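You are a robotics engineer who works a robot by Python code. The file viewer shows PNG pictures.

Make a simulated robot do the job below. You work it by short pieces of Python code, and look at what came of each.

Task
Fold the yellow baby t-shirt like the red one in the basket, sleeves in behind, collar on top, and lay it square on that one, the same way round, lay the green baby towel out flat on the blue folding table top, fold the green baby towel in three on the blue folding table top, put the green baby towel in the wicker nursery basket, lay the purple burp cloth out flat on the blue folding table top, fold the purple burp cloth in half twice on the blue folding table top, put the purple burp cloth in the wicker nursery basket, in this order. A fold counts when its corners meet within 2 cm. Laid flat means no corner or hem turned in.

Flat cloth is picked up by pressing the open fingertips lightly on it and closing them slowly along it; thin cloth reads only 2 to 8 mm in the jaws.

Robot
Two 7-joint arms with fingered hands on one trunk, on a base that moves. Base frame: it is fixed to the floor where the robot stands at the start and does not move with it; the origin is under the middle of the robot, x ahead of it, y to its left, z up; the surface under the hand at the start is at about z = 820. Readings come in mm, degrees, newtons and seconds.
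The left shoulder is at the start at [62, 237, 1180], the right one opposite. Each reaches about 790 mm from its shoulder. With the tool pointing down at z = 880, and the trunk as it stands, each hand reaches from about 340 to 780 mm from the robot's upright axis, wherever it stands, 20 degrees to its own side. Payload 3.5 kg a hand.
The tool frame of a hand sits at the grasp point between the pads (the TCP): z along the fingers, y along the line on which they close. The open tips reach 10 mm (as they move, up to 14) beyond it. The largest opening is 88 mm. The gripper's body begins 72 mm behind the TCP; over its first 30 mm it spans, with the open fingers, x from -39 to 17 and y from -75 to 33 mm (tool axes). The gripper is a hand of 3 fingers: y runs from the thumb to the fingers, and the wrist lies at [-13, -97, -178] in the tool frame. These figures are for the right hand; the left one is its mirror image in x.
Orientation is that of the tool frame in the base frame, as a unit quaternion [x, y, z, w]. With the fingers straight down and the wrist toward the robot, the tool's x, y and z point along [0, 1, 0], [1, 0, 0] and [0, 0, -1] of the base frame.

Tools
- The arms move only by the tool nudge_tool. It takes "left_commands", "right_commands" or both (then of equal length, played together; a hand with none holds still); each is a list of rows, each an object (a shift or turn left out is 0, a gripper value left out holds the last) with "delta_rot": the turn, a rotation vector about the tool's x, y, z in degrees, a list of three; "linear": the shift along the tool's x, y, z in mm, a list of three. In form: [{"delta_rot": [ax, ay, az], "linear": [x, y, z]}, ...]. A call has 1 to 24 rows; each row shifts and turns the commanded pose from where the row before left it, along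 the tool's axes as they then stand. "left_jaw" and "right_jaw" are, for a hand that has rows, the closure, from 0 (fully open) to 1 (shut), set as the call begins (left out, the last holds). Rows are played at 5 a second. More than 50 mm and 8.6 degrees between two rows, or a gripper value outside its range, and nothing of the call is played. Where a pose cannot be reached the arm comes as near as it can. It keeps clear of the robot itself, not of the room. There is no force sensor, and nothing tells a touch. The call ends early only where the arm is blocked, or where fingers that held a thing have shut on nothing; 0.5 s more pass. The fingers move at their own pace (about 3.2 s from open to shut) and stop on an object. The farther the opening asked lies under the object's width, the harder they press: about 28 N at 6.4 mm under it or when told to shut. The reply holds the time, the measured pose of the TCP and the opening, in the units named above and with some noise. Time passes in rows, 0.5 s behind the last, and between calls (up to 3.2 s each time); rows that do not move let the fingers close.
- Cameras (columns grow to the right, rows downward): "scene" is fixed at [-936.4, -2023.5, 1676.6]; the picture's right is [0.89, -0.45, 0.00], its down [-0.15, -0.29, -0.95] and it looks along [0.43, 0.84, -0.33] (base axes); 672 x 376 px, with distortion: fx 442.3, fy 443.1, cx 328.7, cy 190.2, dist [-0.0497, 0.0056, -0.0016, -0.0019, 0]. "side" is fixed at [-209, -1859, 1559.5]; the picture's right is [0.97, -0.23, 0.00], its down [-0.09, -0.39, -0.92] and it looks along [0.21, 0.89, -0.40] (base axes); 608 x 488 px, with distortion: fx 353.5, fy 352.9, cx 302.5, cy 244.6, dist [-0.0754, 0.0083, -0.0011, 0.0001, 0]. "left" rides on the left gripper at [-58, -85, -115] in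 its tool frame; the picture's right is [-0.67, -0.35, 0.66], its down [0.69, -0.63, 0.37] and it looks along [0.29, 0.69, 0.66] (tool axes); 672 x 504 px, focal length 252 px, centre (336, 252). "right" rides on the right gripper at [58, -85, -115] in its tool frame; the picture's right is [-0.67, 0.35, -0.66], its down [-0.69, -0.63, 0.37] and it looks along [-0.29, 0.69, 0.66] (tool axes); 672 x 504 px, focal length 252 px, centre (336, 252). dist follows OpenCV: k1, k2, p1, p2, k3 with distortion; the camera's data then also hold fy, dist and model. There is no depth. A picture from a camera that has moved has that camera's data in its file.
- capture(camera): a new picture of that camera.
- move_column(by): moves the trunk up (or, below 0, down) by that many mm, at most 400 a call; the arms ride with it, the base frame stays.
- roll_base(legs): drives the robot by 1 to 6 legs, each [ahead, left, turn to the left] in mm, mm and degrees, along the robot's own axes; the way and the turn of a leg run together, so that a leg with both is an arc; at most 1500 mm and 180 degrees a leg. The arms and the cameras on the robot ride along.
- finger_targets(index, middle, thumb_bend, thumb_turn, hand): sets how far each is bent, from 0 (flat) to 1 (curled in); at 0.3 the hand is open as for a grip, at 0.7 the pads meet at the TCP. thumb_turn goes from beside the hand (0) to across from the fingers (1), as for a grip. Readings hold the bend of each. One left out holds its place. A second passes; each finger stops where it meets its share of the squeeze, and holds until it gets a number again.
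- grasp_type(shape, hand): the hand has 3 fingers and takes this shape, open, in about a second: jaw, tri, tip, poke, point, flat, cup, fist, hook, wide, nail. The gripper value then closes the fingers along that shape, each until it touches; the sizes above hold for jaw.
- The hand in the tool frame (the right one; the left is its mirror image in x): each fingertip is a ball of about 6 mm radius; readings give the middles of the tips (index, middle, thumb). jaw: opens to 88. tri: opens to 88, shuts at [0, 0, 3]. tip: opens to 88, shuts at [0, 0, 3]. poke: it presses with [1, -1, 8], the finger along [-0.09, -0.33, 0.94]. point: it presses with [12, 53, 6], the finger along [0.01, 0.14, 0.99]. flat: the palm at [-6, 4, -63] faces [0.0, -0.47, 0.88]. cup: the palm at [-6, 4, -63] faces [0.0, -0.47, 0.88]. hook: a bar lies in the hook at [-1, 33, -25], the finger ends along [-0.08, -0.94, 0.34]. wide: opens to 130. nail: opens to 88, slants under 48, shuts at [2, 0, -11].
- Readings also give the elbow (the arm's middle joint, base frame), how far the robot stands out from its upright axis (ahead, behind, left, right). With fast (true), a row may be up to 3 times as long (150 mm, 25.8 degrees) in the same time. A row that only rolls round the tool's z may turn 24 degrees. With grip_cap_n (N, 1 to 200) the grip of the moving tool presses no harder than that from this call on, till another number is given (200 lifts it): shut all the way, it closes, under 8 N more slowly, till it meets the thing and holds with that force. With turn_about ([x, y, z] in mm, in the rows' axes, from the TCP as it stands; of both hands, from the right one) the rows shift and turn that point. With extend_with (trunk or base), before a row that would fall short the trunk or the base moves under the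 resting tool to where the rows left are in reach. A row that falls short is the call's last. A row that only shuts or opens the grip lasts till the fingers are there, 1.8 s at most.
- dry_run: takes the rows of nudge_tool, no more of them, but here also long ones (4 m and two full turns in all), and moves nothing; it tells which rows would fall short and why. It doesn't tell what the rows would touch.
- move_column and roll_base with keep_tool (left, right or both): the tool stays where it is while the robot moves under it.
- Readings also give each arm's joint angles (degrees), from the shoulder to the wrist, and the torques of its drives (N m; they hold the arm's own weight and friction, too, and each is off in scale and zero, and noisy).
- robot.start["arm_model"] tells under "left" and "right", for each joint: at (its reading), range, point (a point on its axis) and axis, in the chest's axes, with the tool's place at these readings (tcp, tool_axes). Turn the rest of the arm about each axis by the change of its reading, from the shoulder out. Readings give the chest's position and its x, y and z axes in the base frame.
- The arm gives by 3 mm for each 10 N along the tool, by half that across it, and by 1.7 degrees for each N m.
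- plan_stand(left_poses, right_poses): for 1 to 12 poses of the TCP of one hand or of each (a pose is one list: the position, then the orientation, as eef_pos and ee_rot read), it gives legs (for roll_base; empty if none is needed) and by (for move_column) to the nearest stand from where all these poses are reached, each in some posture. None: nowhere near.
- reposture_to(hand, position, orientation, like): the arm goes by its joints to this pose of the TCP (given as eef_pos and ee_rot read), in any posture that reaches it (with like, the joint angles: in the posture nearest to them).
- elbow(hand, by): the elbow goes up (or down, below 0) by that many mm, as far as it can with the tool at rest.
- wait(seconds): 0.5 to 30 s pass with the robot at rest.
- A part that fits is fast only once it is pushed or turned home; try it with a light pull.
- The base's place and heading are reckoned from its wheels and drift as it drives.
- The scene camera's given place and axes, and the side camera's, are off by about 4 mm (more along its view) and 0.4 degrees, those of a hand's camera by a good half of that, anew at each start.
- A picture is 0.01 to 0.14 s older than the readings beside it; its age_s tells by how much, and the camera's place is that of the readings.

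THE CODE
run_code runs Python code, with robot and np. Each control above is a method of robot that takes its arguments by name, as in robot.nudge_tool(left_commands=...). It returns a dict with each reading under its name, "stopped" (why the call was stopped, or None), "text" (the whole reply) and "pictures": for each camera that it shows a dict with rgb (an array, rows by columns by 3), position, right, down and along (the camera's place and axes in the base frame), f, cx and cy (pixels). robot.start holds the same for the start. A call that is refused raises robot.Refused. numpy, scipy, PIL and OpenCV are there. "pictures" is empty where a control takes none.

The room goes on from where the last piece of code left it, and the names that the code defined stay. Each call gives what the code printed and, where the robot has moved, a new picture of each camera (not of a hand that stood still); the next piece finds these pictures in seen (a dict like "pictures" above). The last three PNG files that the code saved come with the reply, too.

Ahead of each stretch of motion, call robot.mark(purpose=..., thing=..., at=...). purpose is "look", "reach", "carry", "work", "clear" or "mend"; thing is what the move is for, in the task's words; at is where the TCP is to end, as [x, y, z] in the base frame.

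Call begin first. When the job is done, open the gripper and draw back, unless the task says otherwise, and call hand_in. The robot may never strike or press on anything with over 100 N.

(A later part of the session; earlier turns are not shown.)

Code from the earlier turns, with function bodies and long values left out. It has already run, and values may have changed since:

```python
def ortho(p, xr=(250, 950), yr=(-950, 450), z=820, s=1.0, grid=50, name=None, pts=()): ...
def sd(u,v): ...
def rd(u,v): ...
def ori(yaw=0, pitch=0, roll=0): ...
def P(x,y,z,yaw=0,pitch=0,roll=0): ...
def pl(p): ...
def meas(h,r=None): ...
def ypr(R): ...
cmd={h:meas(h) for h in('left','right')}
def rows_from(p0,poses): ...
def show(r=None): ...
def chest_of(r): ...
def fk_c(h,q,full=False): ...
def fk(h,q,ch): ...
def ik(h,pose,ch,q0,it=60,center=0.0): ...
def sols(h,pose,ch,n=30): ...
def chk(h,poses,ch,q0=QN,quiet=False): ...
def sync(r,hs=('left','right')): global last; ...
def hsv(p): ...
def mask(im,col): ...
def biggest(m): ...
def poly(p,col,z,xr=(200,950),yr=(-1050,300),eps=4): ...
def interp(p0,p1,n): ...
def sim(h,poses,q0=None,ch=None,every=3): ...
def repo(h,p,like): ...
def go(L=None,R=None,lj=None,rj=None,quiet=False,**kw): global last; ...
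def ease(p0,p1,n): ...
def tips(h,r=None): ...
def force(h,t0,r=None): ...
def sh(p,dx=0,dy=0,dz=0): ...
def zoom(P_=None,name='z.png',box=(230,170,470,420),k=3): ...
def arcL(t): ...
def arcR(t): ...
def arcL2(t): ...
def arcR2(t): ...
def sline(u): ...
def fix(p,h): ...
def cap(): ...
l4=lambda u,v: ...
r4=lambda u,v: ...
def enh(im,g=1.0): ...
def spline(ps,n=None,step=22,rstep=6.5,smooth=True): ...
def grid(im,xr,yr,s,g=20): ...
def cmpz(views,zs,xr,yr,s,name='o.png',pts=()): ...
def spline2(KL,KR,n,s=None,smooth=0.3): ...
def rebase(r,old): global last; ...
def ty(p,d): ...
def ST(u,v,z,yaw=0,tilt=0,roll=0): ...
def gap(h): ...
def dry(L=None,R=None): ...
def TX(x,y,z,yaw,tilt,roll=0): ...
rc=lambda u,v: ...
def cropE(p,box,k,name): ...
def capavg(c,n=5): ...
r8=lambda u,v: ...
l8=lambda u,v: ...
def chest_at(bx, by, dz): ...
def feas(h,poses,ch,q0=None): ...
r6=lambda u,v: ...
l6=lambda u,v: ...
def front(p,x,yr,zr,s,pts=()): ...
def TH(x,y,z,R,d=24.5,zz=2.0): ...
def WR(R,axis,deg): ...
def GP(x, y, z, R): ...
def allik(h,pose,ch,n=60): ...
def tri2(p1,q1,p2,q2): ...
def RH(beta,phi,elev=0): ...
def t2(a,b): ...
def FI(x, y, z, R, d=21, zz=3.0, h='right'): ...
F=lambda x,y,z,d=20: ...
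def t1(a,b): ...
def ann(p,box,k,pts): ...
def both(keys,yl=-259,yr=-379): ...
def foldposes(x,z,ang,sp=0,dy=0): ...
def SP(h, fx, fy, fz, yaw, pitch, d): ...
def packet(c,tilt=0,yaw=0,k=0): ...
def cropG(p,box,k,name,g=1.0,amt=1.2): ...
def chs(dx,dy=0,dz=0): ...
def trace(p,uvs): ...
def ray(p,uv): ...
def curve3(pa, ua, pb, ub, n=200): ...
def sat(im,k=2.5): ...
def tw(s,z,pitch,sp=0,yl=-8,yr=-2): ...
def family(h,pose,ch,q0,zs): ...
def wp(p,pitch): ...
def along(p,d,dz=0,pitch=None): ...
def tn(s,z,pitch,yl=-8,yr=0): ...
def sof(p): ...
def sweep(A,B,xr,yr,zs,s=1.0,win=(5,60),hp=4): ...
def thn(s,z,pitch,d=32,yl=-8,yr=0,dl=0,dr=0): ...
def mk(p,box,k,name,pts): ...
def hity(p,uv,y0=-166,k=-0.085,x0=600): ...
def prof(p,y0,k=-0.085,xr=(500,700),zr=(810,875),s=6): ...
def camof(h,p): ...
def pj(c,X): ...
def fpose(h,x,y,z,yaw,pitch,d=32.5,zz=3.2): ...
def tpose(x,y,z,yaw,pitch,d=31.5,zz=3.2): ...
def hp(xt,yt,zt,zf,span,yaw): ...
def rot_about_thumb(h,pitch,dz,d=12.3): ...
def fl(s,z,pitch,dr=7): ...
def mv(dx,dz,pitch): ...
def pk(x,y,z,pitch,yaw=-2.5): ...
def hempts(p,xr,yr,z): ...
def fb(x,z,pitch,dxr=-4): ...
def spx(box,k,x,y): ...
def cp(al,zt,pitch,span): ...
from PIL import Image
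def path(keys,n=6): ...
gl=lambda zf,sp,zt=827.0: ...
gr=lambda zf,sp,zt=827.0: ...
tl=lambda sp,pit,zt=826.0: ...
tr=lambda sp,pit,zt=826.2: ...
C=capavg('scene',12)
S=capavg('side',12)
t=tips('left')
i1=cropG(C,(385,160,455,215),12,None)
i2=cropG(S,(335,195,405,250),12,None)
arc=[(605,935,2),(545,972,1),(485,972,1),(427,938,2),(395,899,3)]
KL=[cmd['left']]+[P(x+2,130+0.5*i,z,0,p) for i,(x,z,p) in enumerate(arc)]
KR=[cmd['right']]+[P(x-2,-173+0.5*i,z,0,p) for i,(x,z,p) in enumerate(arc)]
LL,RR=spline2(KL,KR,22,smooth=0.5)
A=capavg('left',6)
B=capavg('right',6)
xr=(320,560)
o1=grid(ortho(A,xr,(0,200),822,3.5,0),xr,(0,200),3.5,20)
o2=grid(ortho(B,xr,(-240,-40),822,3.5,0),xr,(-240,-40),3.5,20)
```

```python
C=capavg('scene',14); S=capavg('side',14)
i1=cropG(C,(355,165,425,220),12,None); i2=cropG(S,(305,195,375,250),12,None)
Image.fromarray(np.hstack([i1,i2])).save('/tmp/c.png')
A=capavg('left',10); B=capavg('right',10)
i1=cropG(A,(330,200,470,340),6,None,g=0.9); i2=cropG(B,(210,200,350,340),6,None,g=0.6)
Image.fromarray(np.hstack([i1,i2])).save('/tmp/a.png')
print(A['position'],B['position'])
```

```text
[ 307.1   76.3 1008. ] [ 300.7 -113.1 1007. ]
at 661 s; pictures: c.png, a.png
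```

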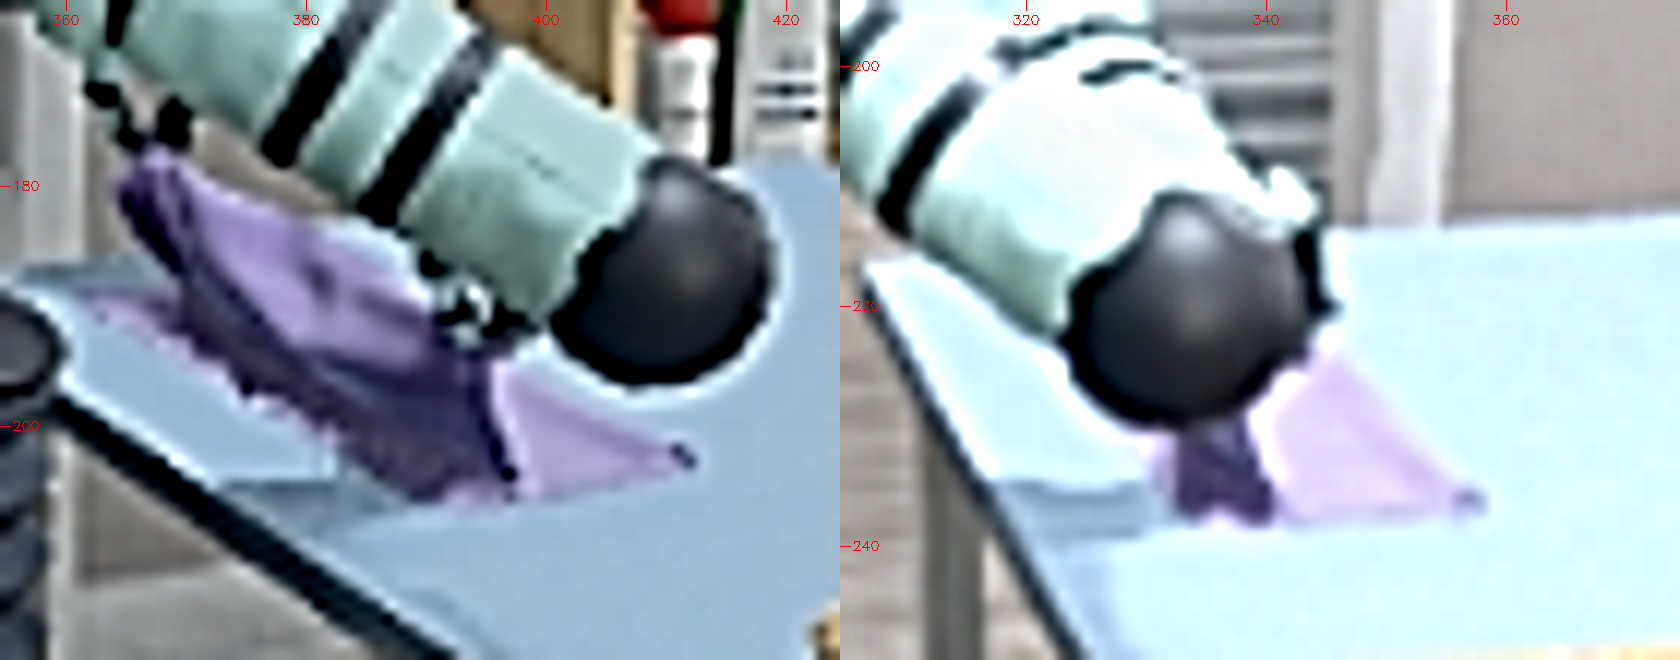

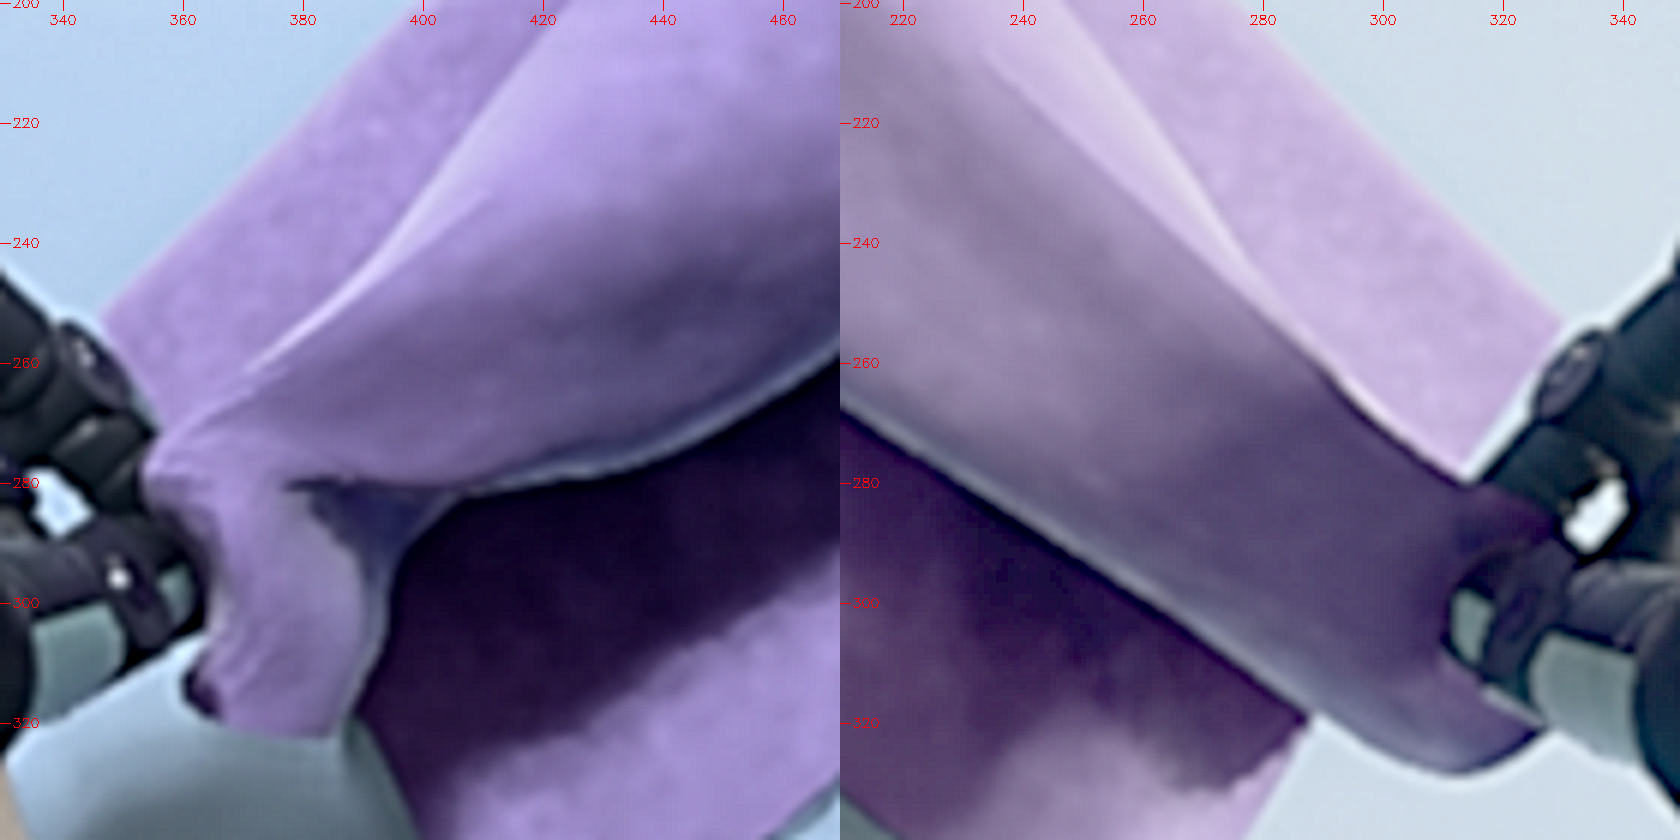

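```python
robot.mark(purpose='mend',thing='purple burp cloth: roll the first fold back to the middle',at=[555,-174,972])
arc=[(450,950,6,134,-172),(508,1000,14,136,-173),(550,995,18,137,-174),(566,972,20,137,-174)]
KL=[cmd['left']]+[P(x+2,yl,z,0,p) for x,z,p,yl,yr in arc]
KR=[cmd['right']]+[P(x-2,yr,z,0,p) for x,z,p,yl,yr in arc]
LL,RR=spline2(KL,KR,16,smooth=0.5)
go(LL,RR)
print(gap('left'),gap('right'),tips('left').round(1),tips('right').round(1))
A=capavg('left',6); B=capavg('right',6)
C=capavg('scene',14); S=capavg('side',14)
i1=cropG(C,(355,150,435,220),10,None); i2=cropG(S,(305,180,385,250),10,None)
Image.fromarray(np.hstack([i1,i2])).save('/tmp/c.png')
xr=(340,640)
o1=grid(ortho(A,xr,(-20,200),822,3,0),xr,(-20,200),3,20); o2=grid(ortho(B,xr,(-240,-20),822,3,0),xr,(-240,-20),3,20)
Image.fromarray(np.hstack([o1,o2])).save('/tmp/o.png')
```

```text
t 664.6 stopped None base [17.9, -29.8, 0.3] chest [24.7, -32.1, 1178.4]
  left [569.1 137.3 970. ] [ 0.2 20.3  0.1] err [ 1.1  0.3 -2. ] w 5.5 q [  34.   26.  -20.  118.   35. -100.   67.] elb [238.0, 313.0, 948.0]
  right [ 564.2 -174.2  970.2] [ 0.1 20.3  0.4] err [ 0.2 -0.2 -1.8] w 7.0 q [ 55.  51. -52. 119.  45. -96. 101.] elb [295.0, -450.0, 1070.0]
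7.3 11.4 [[576.7 131.2 971.1]
 [572.4 146.7 970.4]
 [567.4 136.6 969.2]] [[ 572.1 -168.4  971. ]
 [ 570.4 -183.3  970.2]
 [ 559.8 -173.6  968.5]]
at 665 s; pictures: scene, right, left, side, c.png, o.png
```

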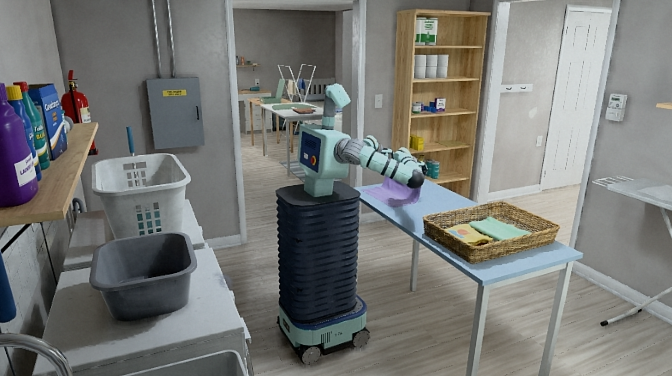

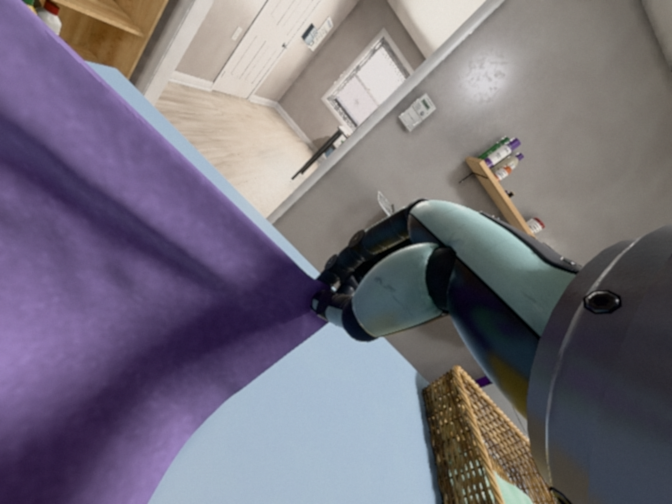

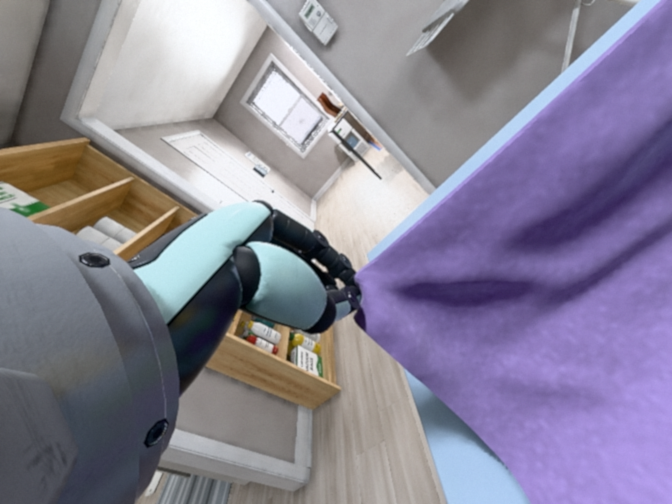

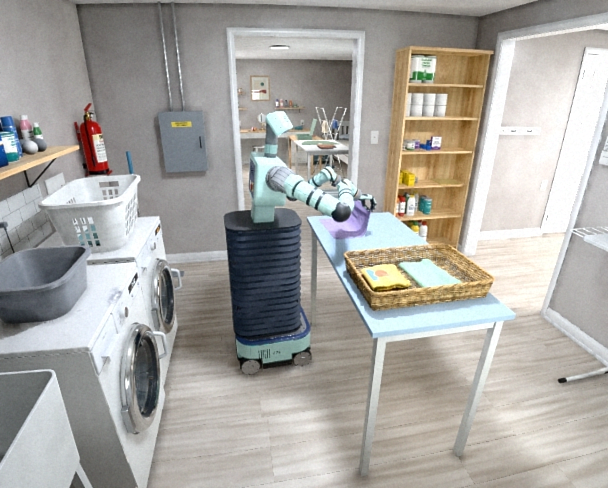

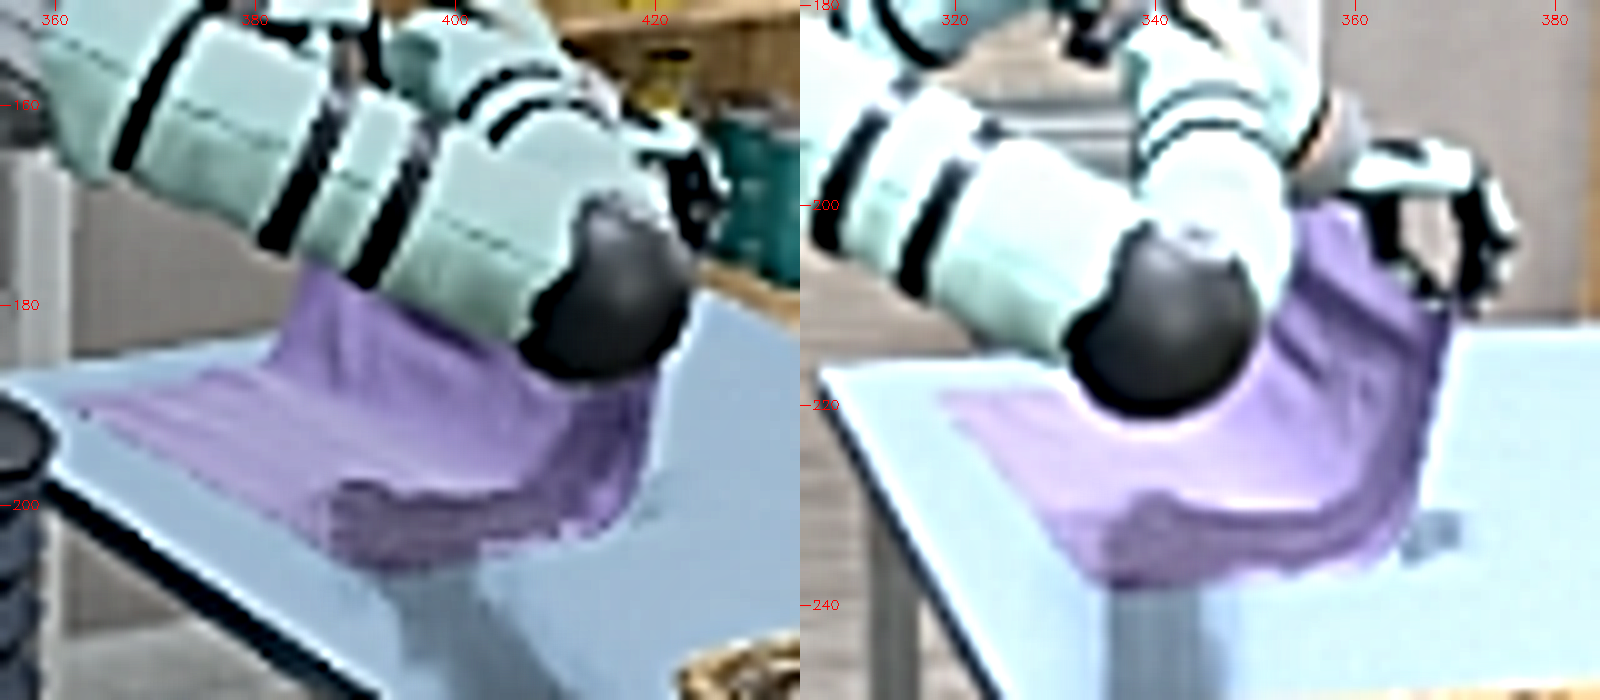

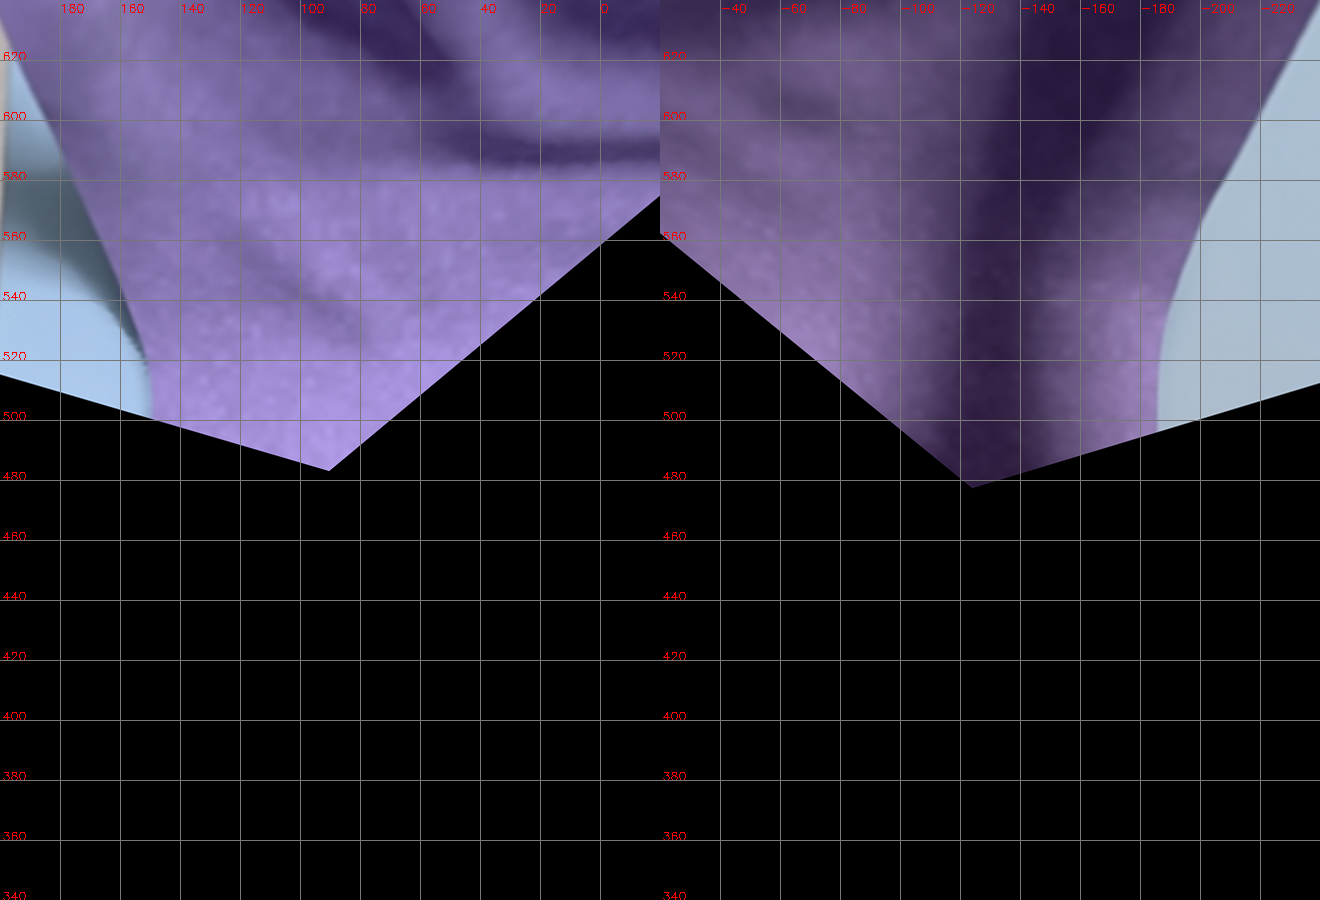

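```python
robot.mark(purpose='work',thing='purple burp cloth: first fold, far hem to near hem',at=[372,-173,836])
arc=[(535,963,18,137,-174),(503,942,14,137,-174),(488,927,12,137,-174)]
KL=[cmd['left']]+[P(x+2,yl,z,0,p) for x,z,p,yl,yr in arc]
KR=[cmd['right']]+[P(x-2,yr,z,0,p) for x,z,p,yl,yr in arc]
LL,RR=spline2(KL,KR,9,smooth=0.5)
go(LL,RR)
A=capavg('left',6); B=capavg('right',6)
C=capavg('scene',14); S=capavg('side',14)
pts=[((x,-187,822),(255,0,0)) for x in (367,532)]+[((x,146,822),(255,0,0)) for x in (369,534)]
mk(C,(355,160,435,220),10,'/tmp/c1.png',pts); mk(S,(305,190,385,250),10,'/tmp/c2.png',pts)
Image.fromarray(np.hstack([np.array(Image.open('/tmp/c1.png')),np.array(Image.open('/tmp/c2.png'))])).save('/tmp/c.png')
xr=(340,640)
o1=grid(ortho(A,xr,(-20,200),822,3,0),xr,(-20,200),3,20); o2=grid(ortho(B,xr,(-240,-20),822,3,0),xr,(-240,-20),3,20)
Image.fromarray(np.hstack([o1,o2])).save('/tmp/o.png')
```

```text
t 667.0 stopped None base [17.9, -29.8, 0.3] chest [24.3, -32.1, 1178.4]
  left [491.1 136.6 924.6] [ 0.1 12.1  0.2] err [ 1.1 -0.4 -2.4] w 5.5 q [  24.   24.  -21.  128.   40. -111.   71.] elb [185.0, 312.0, 917.0]
  right [ 485.6 -174.2  925.1] [-0.  11.7  0.2] err [-0.4 -0.2 -1.9] w 7.0 q [  48.   51.  -53.  130.   51. -106.  110.] elb [271.0, -461.0, 1047.0]
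at 667 s; pictures: scene, right, left, side, c2.png, c.png, o.png
```

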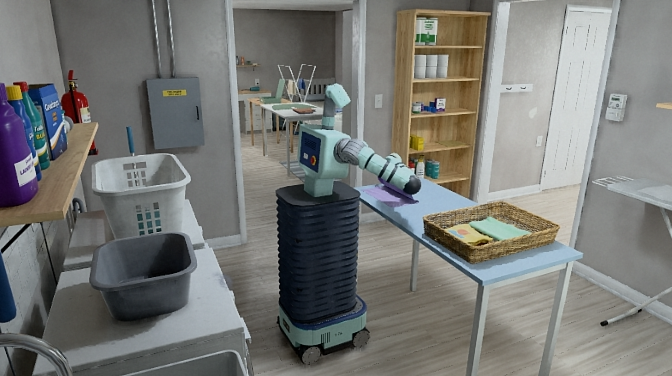

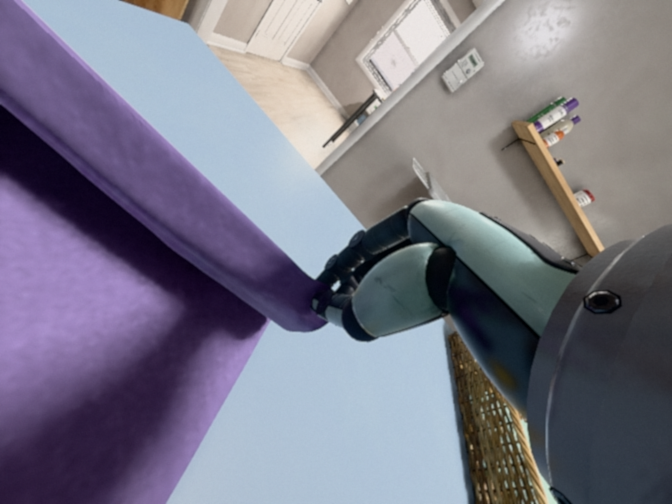

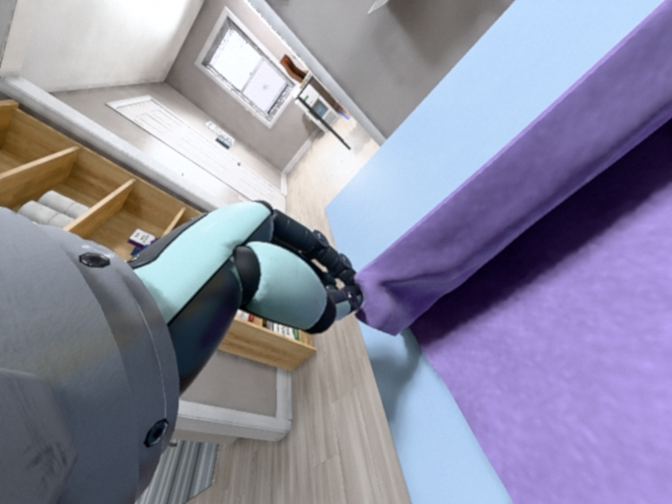

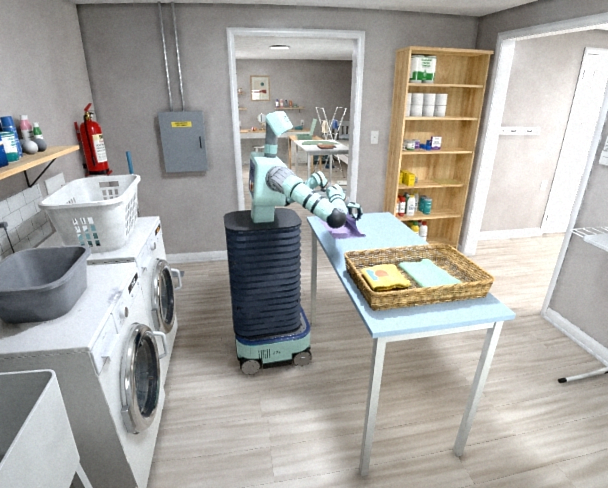

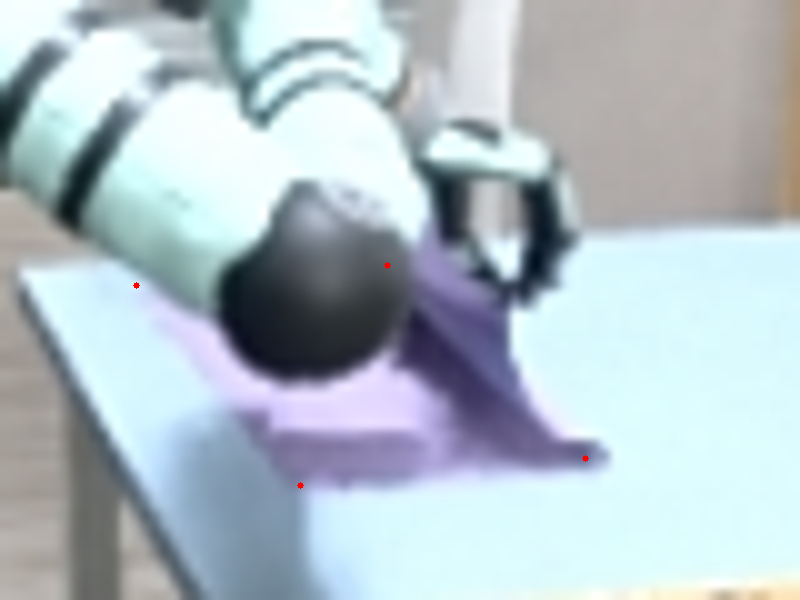

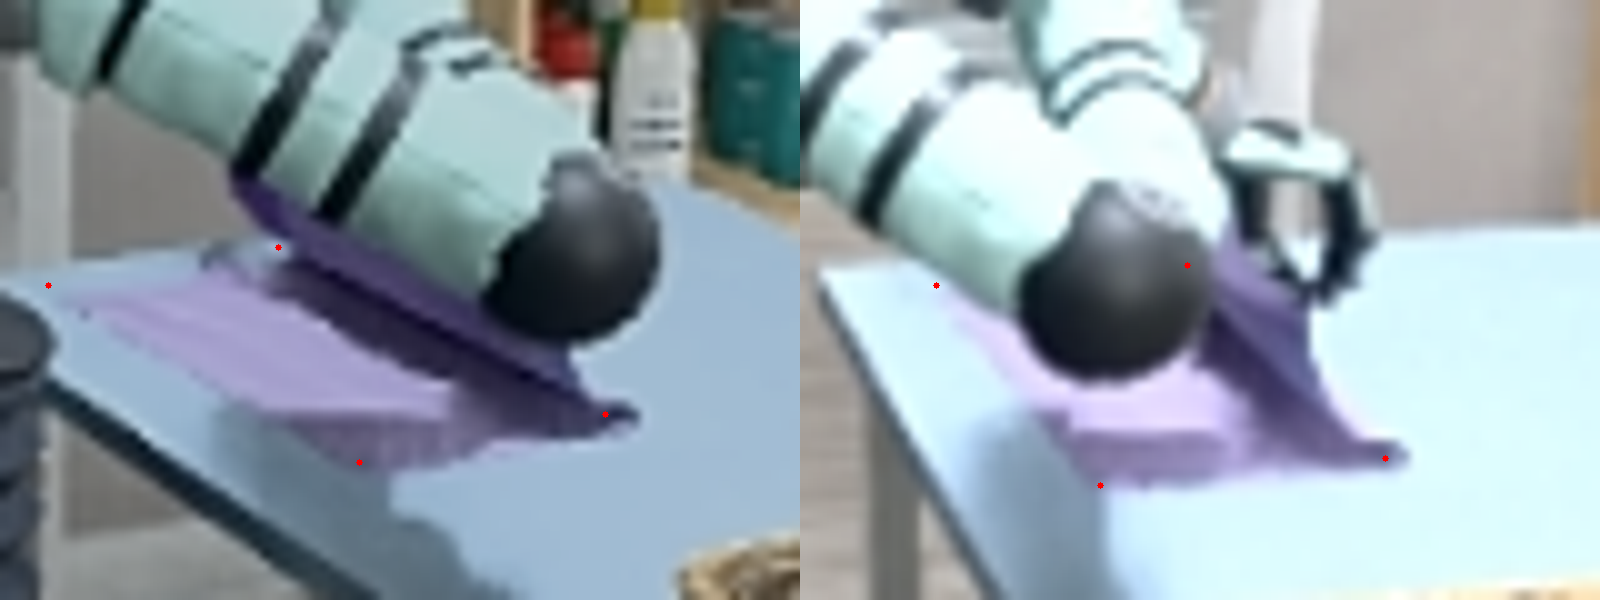

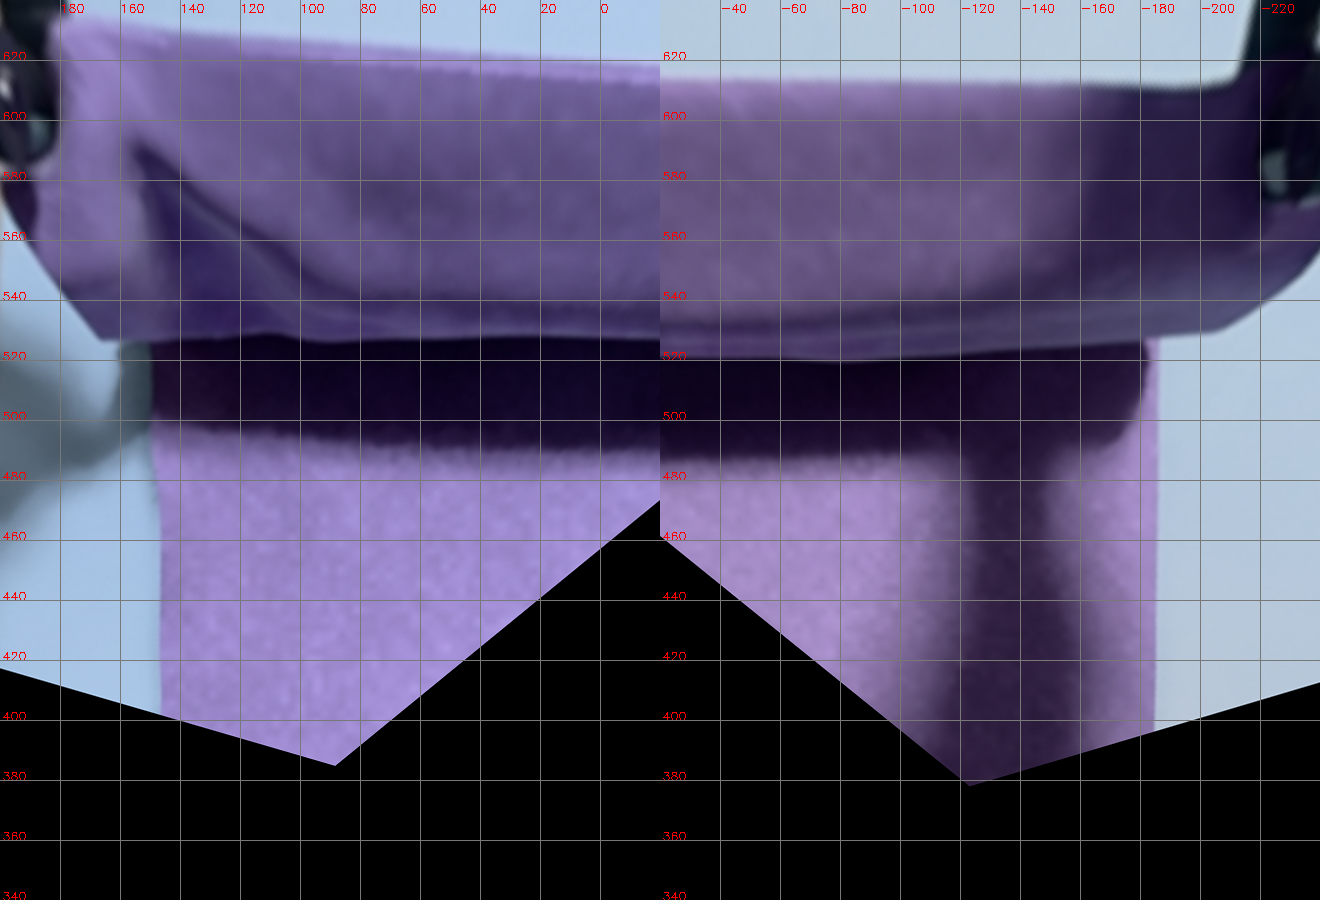

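```python
arc=[(466,928,10,137,-174),(430,895,8,137.5,-174),(398,866,6,138,-173.5)]
KL=[cmd['left']]+[P(x+2,yl,z,0,p) for x,z,p,yl,yr in arc]
KR=[cmd['right']]+[P(x-2,yr,z,0,p) for x,z,p,yl,yr in arc]
LL,RR=spline2(KL,KR,10,smooth=0.5)
go(LL,RR)
A=capavg('left',6); B=capavg('right',6)
C=capavg('scene',14); S=capavg('side',14)
mk(C,(355,160,435,220),10,'/tmp/c1.png',pts); mk(S,(305,190,385,250),10,'/tmp/c2.png',pts)
Image.fromarray(np.hstack([np.array(Image.open('/tmp/c1.png')),np.array(Image.open('/tmp/c2.png'))])).save('/tmp/c.png')
xr=(320,600)
o1=grid(ortho(A,xr,(-20,200),822,3,0),xr,(-20,200),3,20); o2=grid(ortho(B,xr,(-240,-20),822,3,0),xr,(-240,-20),3,20)
Image.fromarray(np.hstack([o1,o2])).save('/tmp/o.png')
i1=cropG(A,(330,220,470,360),6,None,g=0.9); i2=cropG(B,(210,220,350,360),6,None,g=0.6)
Image.fromarray(np.hstack([i1,i2])).save('/tmp/a.png')
print(tips('left').round(1),tips('right').round(1),A['position'],B['position'])
```

```text
t 669.6 stopped None base [17.9, -29.8, 0.3] chest [23.1, -32.0, 1178.7]
  left [401.  138.4 863.7] [ 0.2  6.5 -0. ] err [ 1.   0.4 -2.3] w 5.5 q [   8.   27.  -27.  137.   33. -109.   74.] elb [101.0, 331.0, 902.0]
  right [ 395.5 -173.   863.8] [0.2 6.1 0.1] err [-0.5  0.5 -2.2] w 7.0 q [  38.   51.  -61.  138.   45. -112.  118.] elb [231.0, -469.1, 1012.0]
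[[408.6 132.3 863. ]
 [404.3 147.8 863.3]
 [399.1 137.7 863.3]] [[ 403.4 -167.2  862.6]
 [ 401.5 -182.1  862.3]
 [ 390.8 -172.4  863.2]] [303.8  82.3 969.3] [ 298.1 -114.7  968.5]
at 670 s; pictures: scene, right, left, side, c.png, o.png, a.png
```

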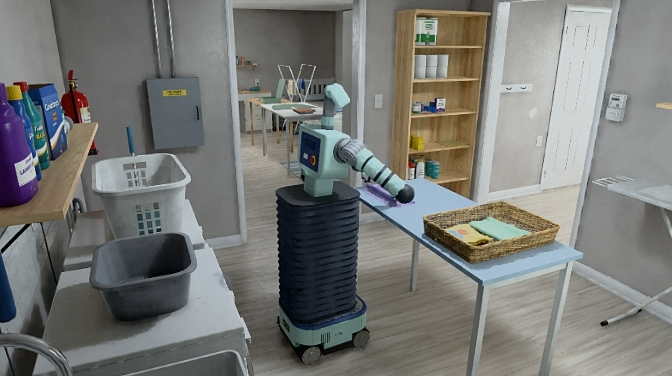

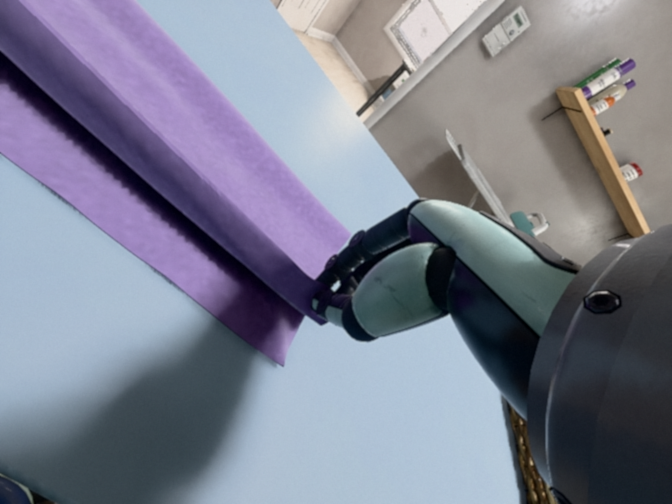

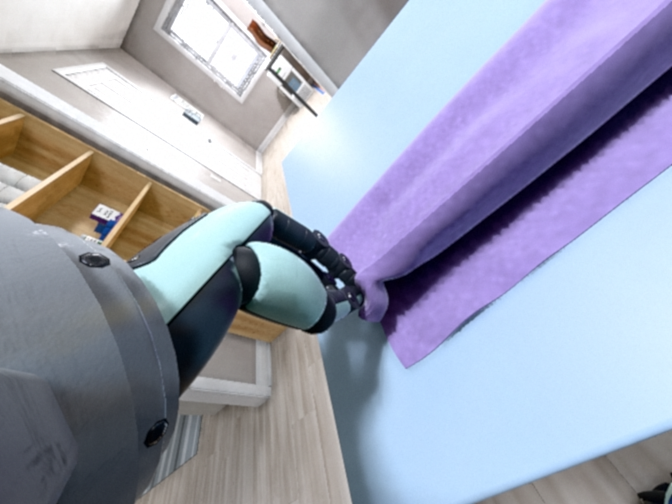

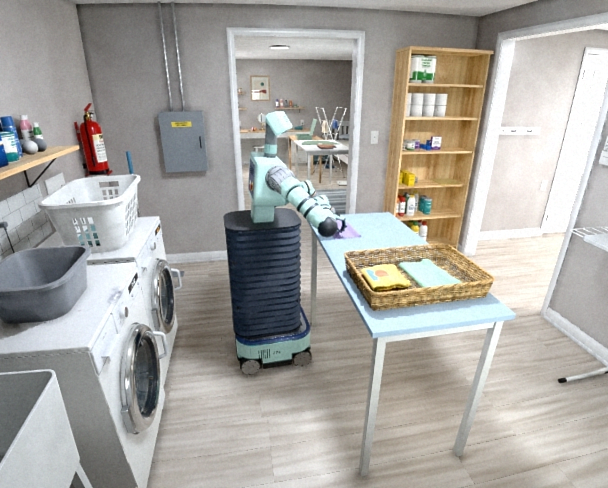

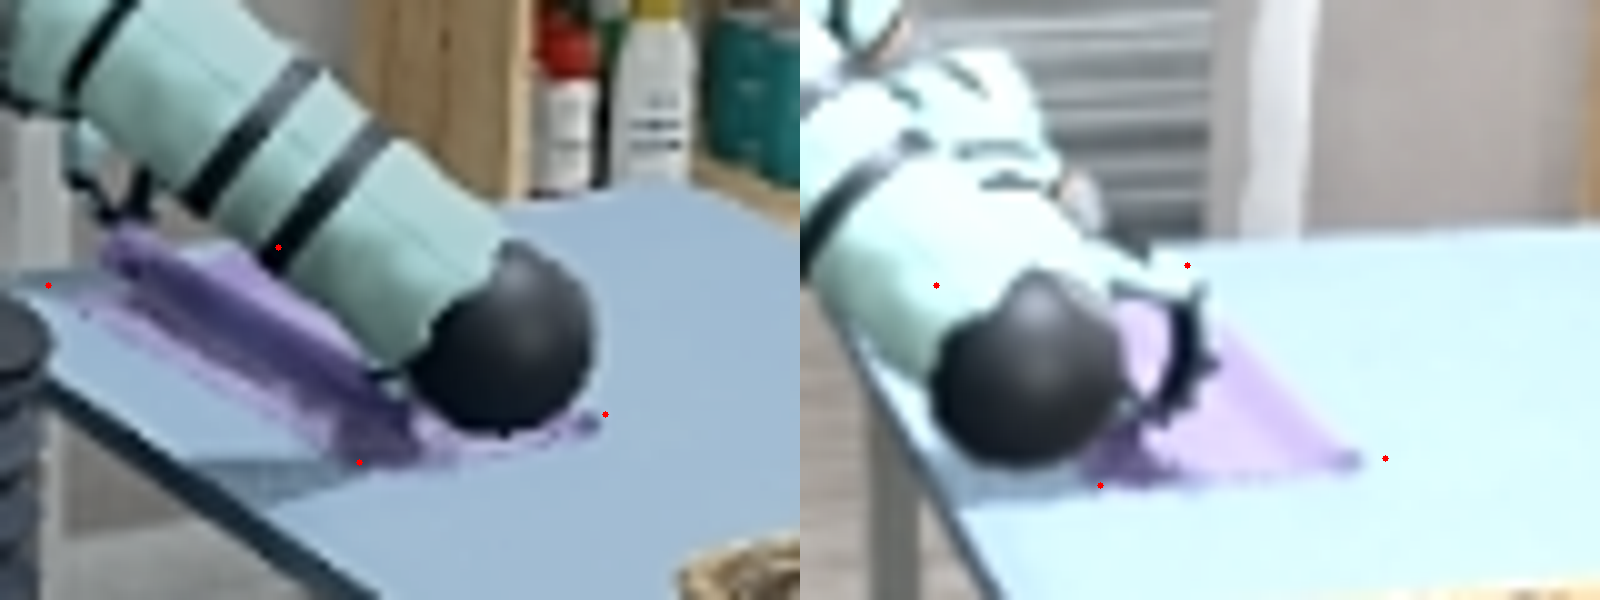

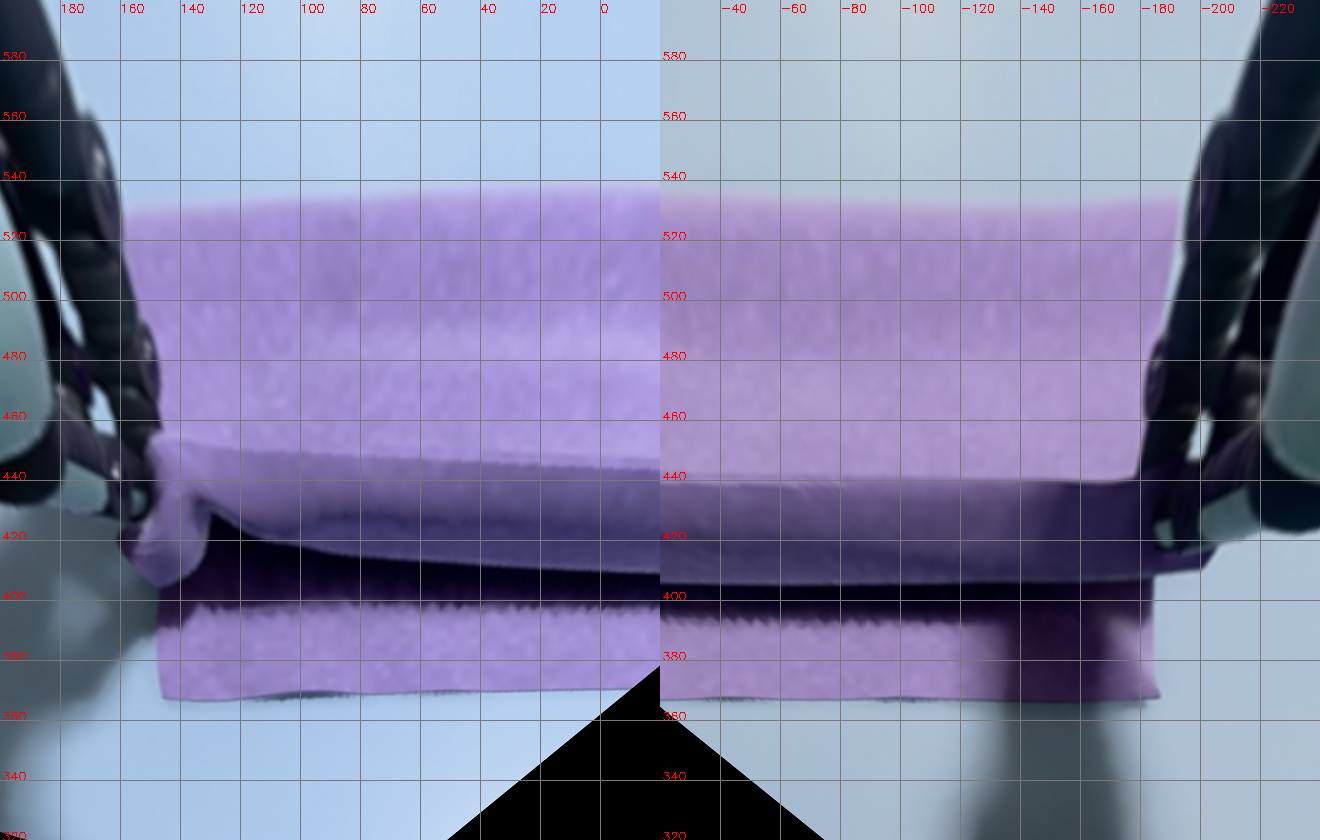

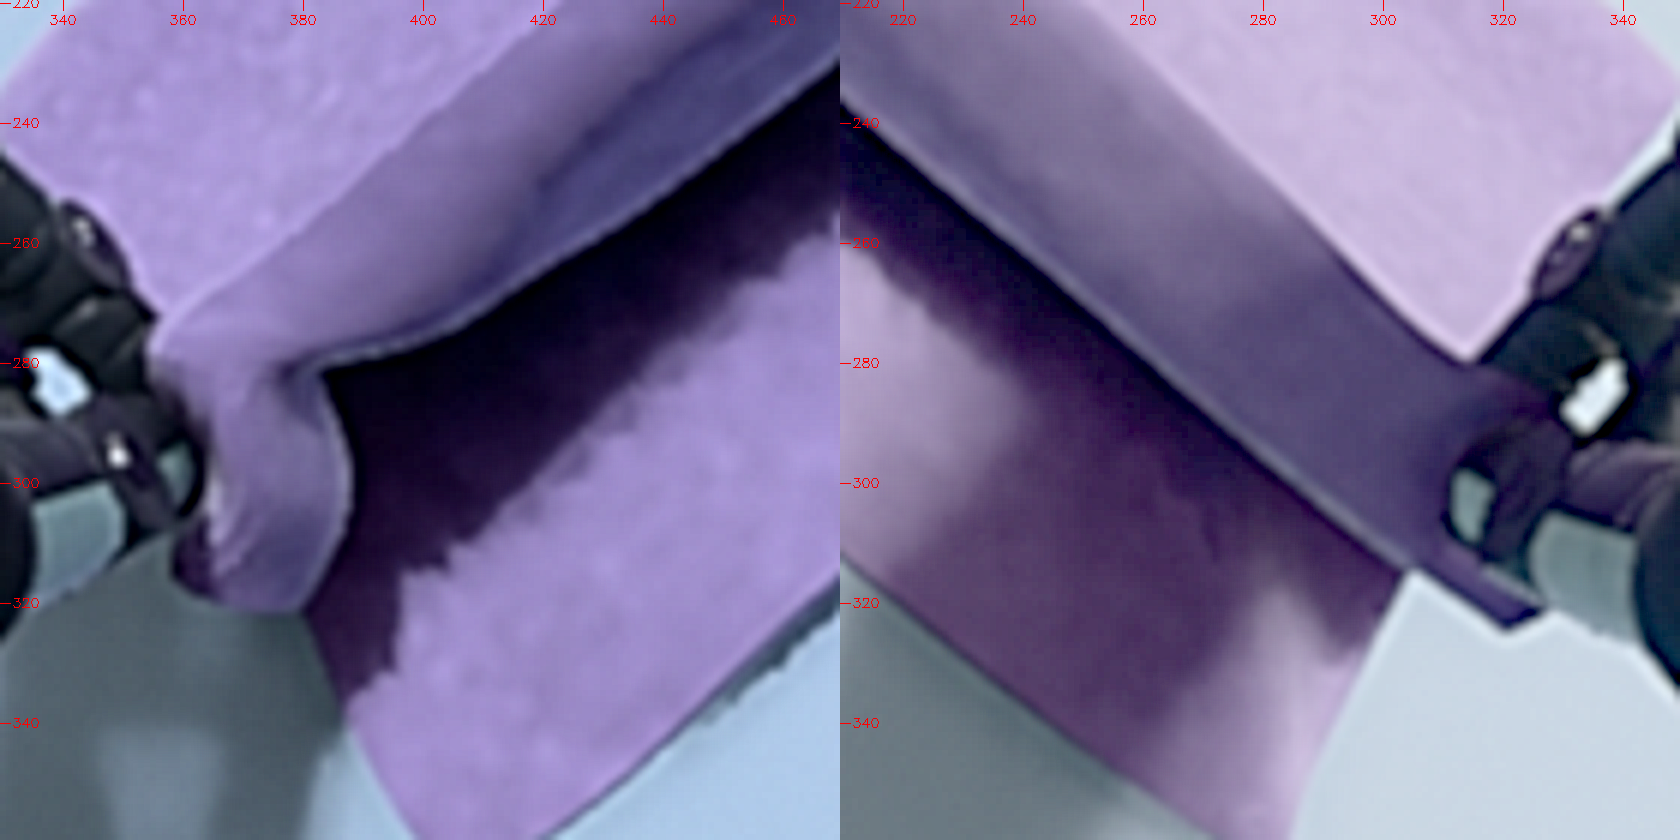

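```python
dry([P(430,138,866,0,15),P(395,139,838,0,20),P(380,139,835,0,20)],[P(426,-173,866,0,15),P(391,-173,838,0,20),P(376,-173,835,0,20)])
robot.mark(purpose='mend',thing='purple burp cloth: roll the first fold back to the middle',at=[558,-174,972])
arc=[(455,925,9,137.5,-174),(518,988,15,137,-174),(556,990,19,137,-174),(562,970,20,137,-174),(533,960,20,137,-174),(503,940,19,137,-174),(488,926,18,137,-174),(460,897,17,137.5,-174),(432,868,16,138,-173.5)]
KL=[cmd['left']]+[P(x+2,yl,z,0,p) for x,z,p,yl,yr in arc]
KR=[cmd['right']]+[P(x-2,yr,z,0,p) for x,z,p,yl,yr in arc]
LL,RR=spline2(KL[:5],KR[:5],14,smooth=0.5)
go(LL,RR,quiet=True)
robot.mark(purpose='work',thing='purple burp cloth: first fold, far hem to near hem',at=[380,-173,836])
LL,RR=spline2(KL[4:],KR[4:],15,smooth=0.5)
go(LL,RR)
def look1(xr=(320,600)):
    global A,B,C,S
    A=capavg('left',6); B=capavg('right',6)
    C=capavg('scene',14); S=capavg('side',14)
    mk(C,(355,160,435,220),10,'/tmp/c1.png',pts); mk(S,(305,190,385,250),10,'/tmp/c2.png',pts)
    Image.fromarray(np.hstack([np.array(Image.open('/tmp/c1.png')),np.array(Image.open('/tmp/c2.png'))])).save('/tmp/c.png')
    o1=grid(ortho(A,xr,(-20,200),822,3,0),xr,(-20,200),3,20); o2=grid(ortho(B,xr,(-240,-20),822,3,0),xr,(-240,-20),3,20)
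    Image.fromarray(np.hstack([o1,o2])).save('/tmp/o.png')
    i1=cropG(A,(330,220,470,360),6,None,g=0.9); i2=cropG(B,(210,220,350,360),6,None,g=0.6)
    Image.fromarray(np.hstack([i1,i2])).save('/tmp/a.png')
    print(tips('left').round(1),tips('right').round(1),A['position'],B['position'])
look1()
```

```text
every row is in reach
left fingertips at the last pose, as now bent (base frame): [[388.0, 133.0, 833.0], [384.0, 148.0, 832.0], [379.0, 138.0, 831.0]]
right fingertips at the last pose, as now bent (base frame): [[384.0, -167.0, 833.0], [383.0, -182.0, 833.0], [373.0, -172.0, 831.0]]
t 676.3 stopped None base [17.9, -29.8, 0.3] chest [23.2, -32.0, 1178.8]
  left [434.2 137.6 866.1] [-0.1 16.1 -0.1] err [ 0.2 -0.4 -1.9] w 5.5 q [  9.  30. -30. 133.  20. -93.  72.] elb [104.0, 343.0, 908.0]
  right [ 429.  -173.4  865.9] [ 0.2 16.2  0.1] err [-1.   0.1 -2.1] w 7.0 q [  36.   50.  -62.  134.   28. -105.  114.] elb [224.0, -467.0, 1003.0]
[[441.8 131.5 866.7]
 [437.6 147.  866.2]
 [432.4 136.9 865.4]] [[ 436.9 -167.6  866.1]
 [ 435.2 -182.5  865.5]
 [ 424.5 -172.8  864.5]] [320.3  82.2 953.9] [ 314.6 -115.2  951.9]
at 676 s; pictures: scene, right, left, side, c.png, o.png, a.png
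```

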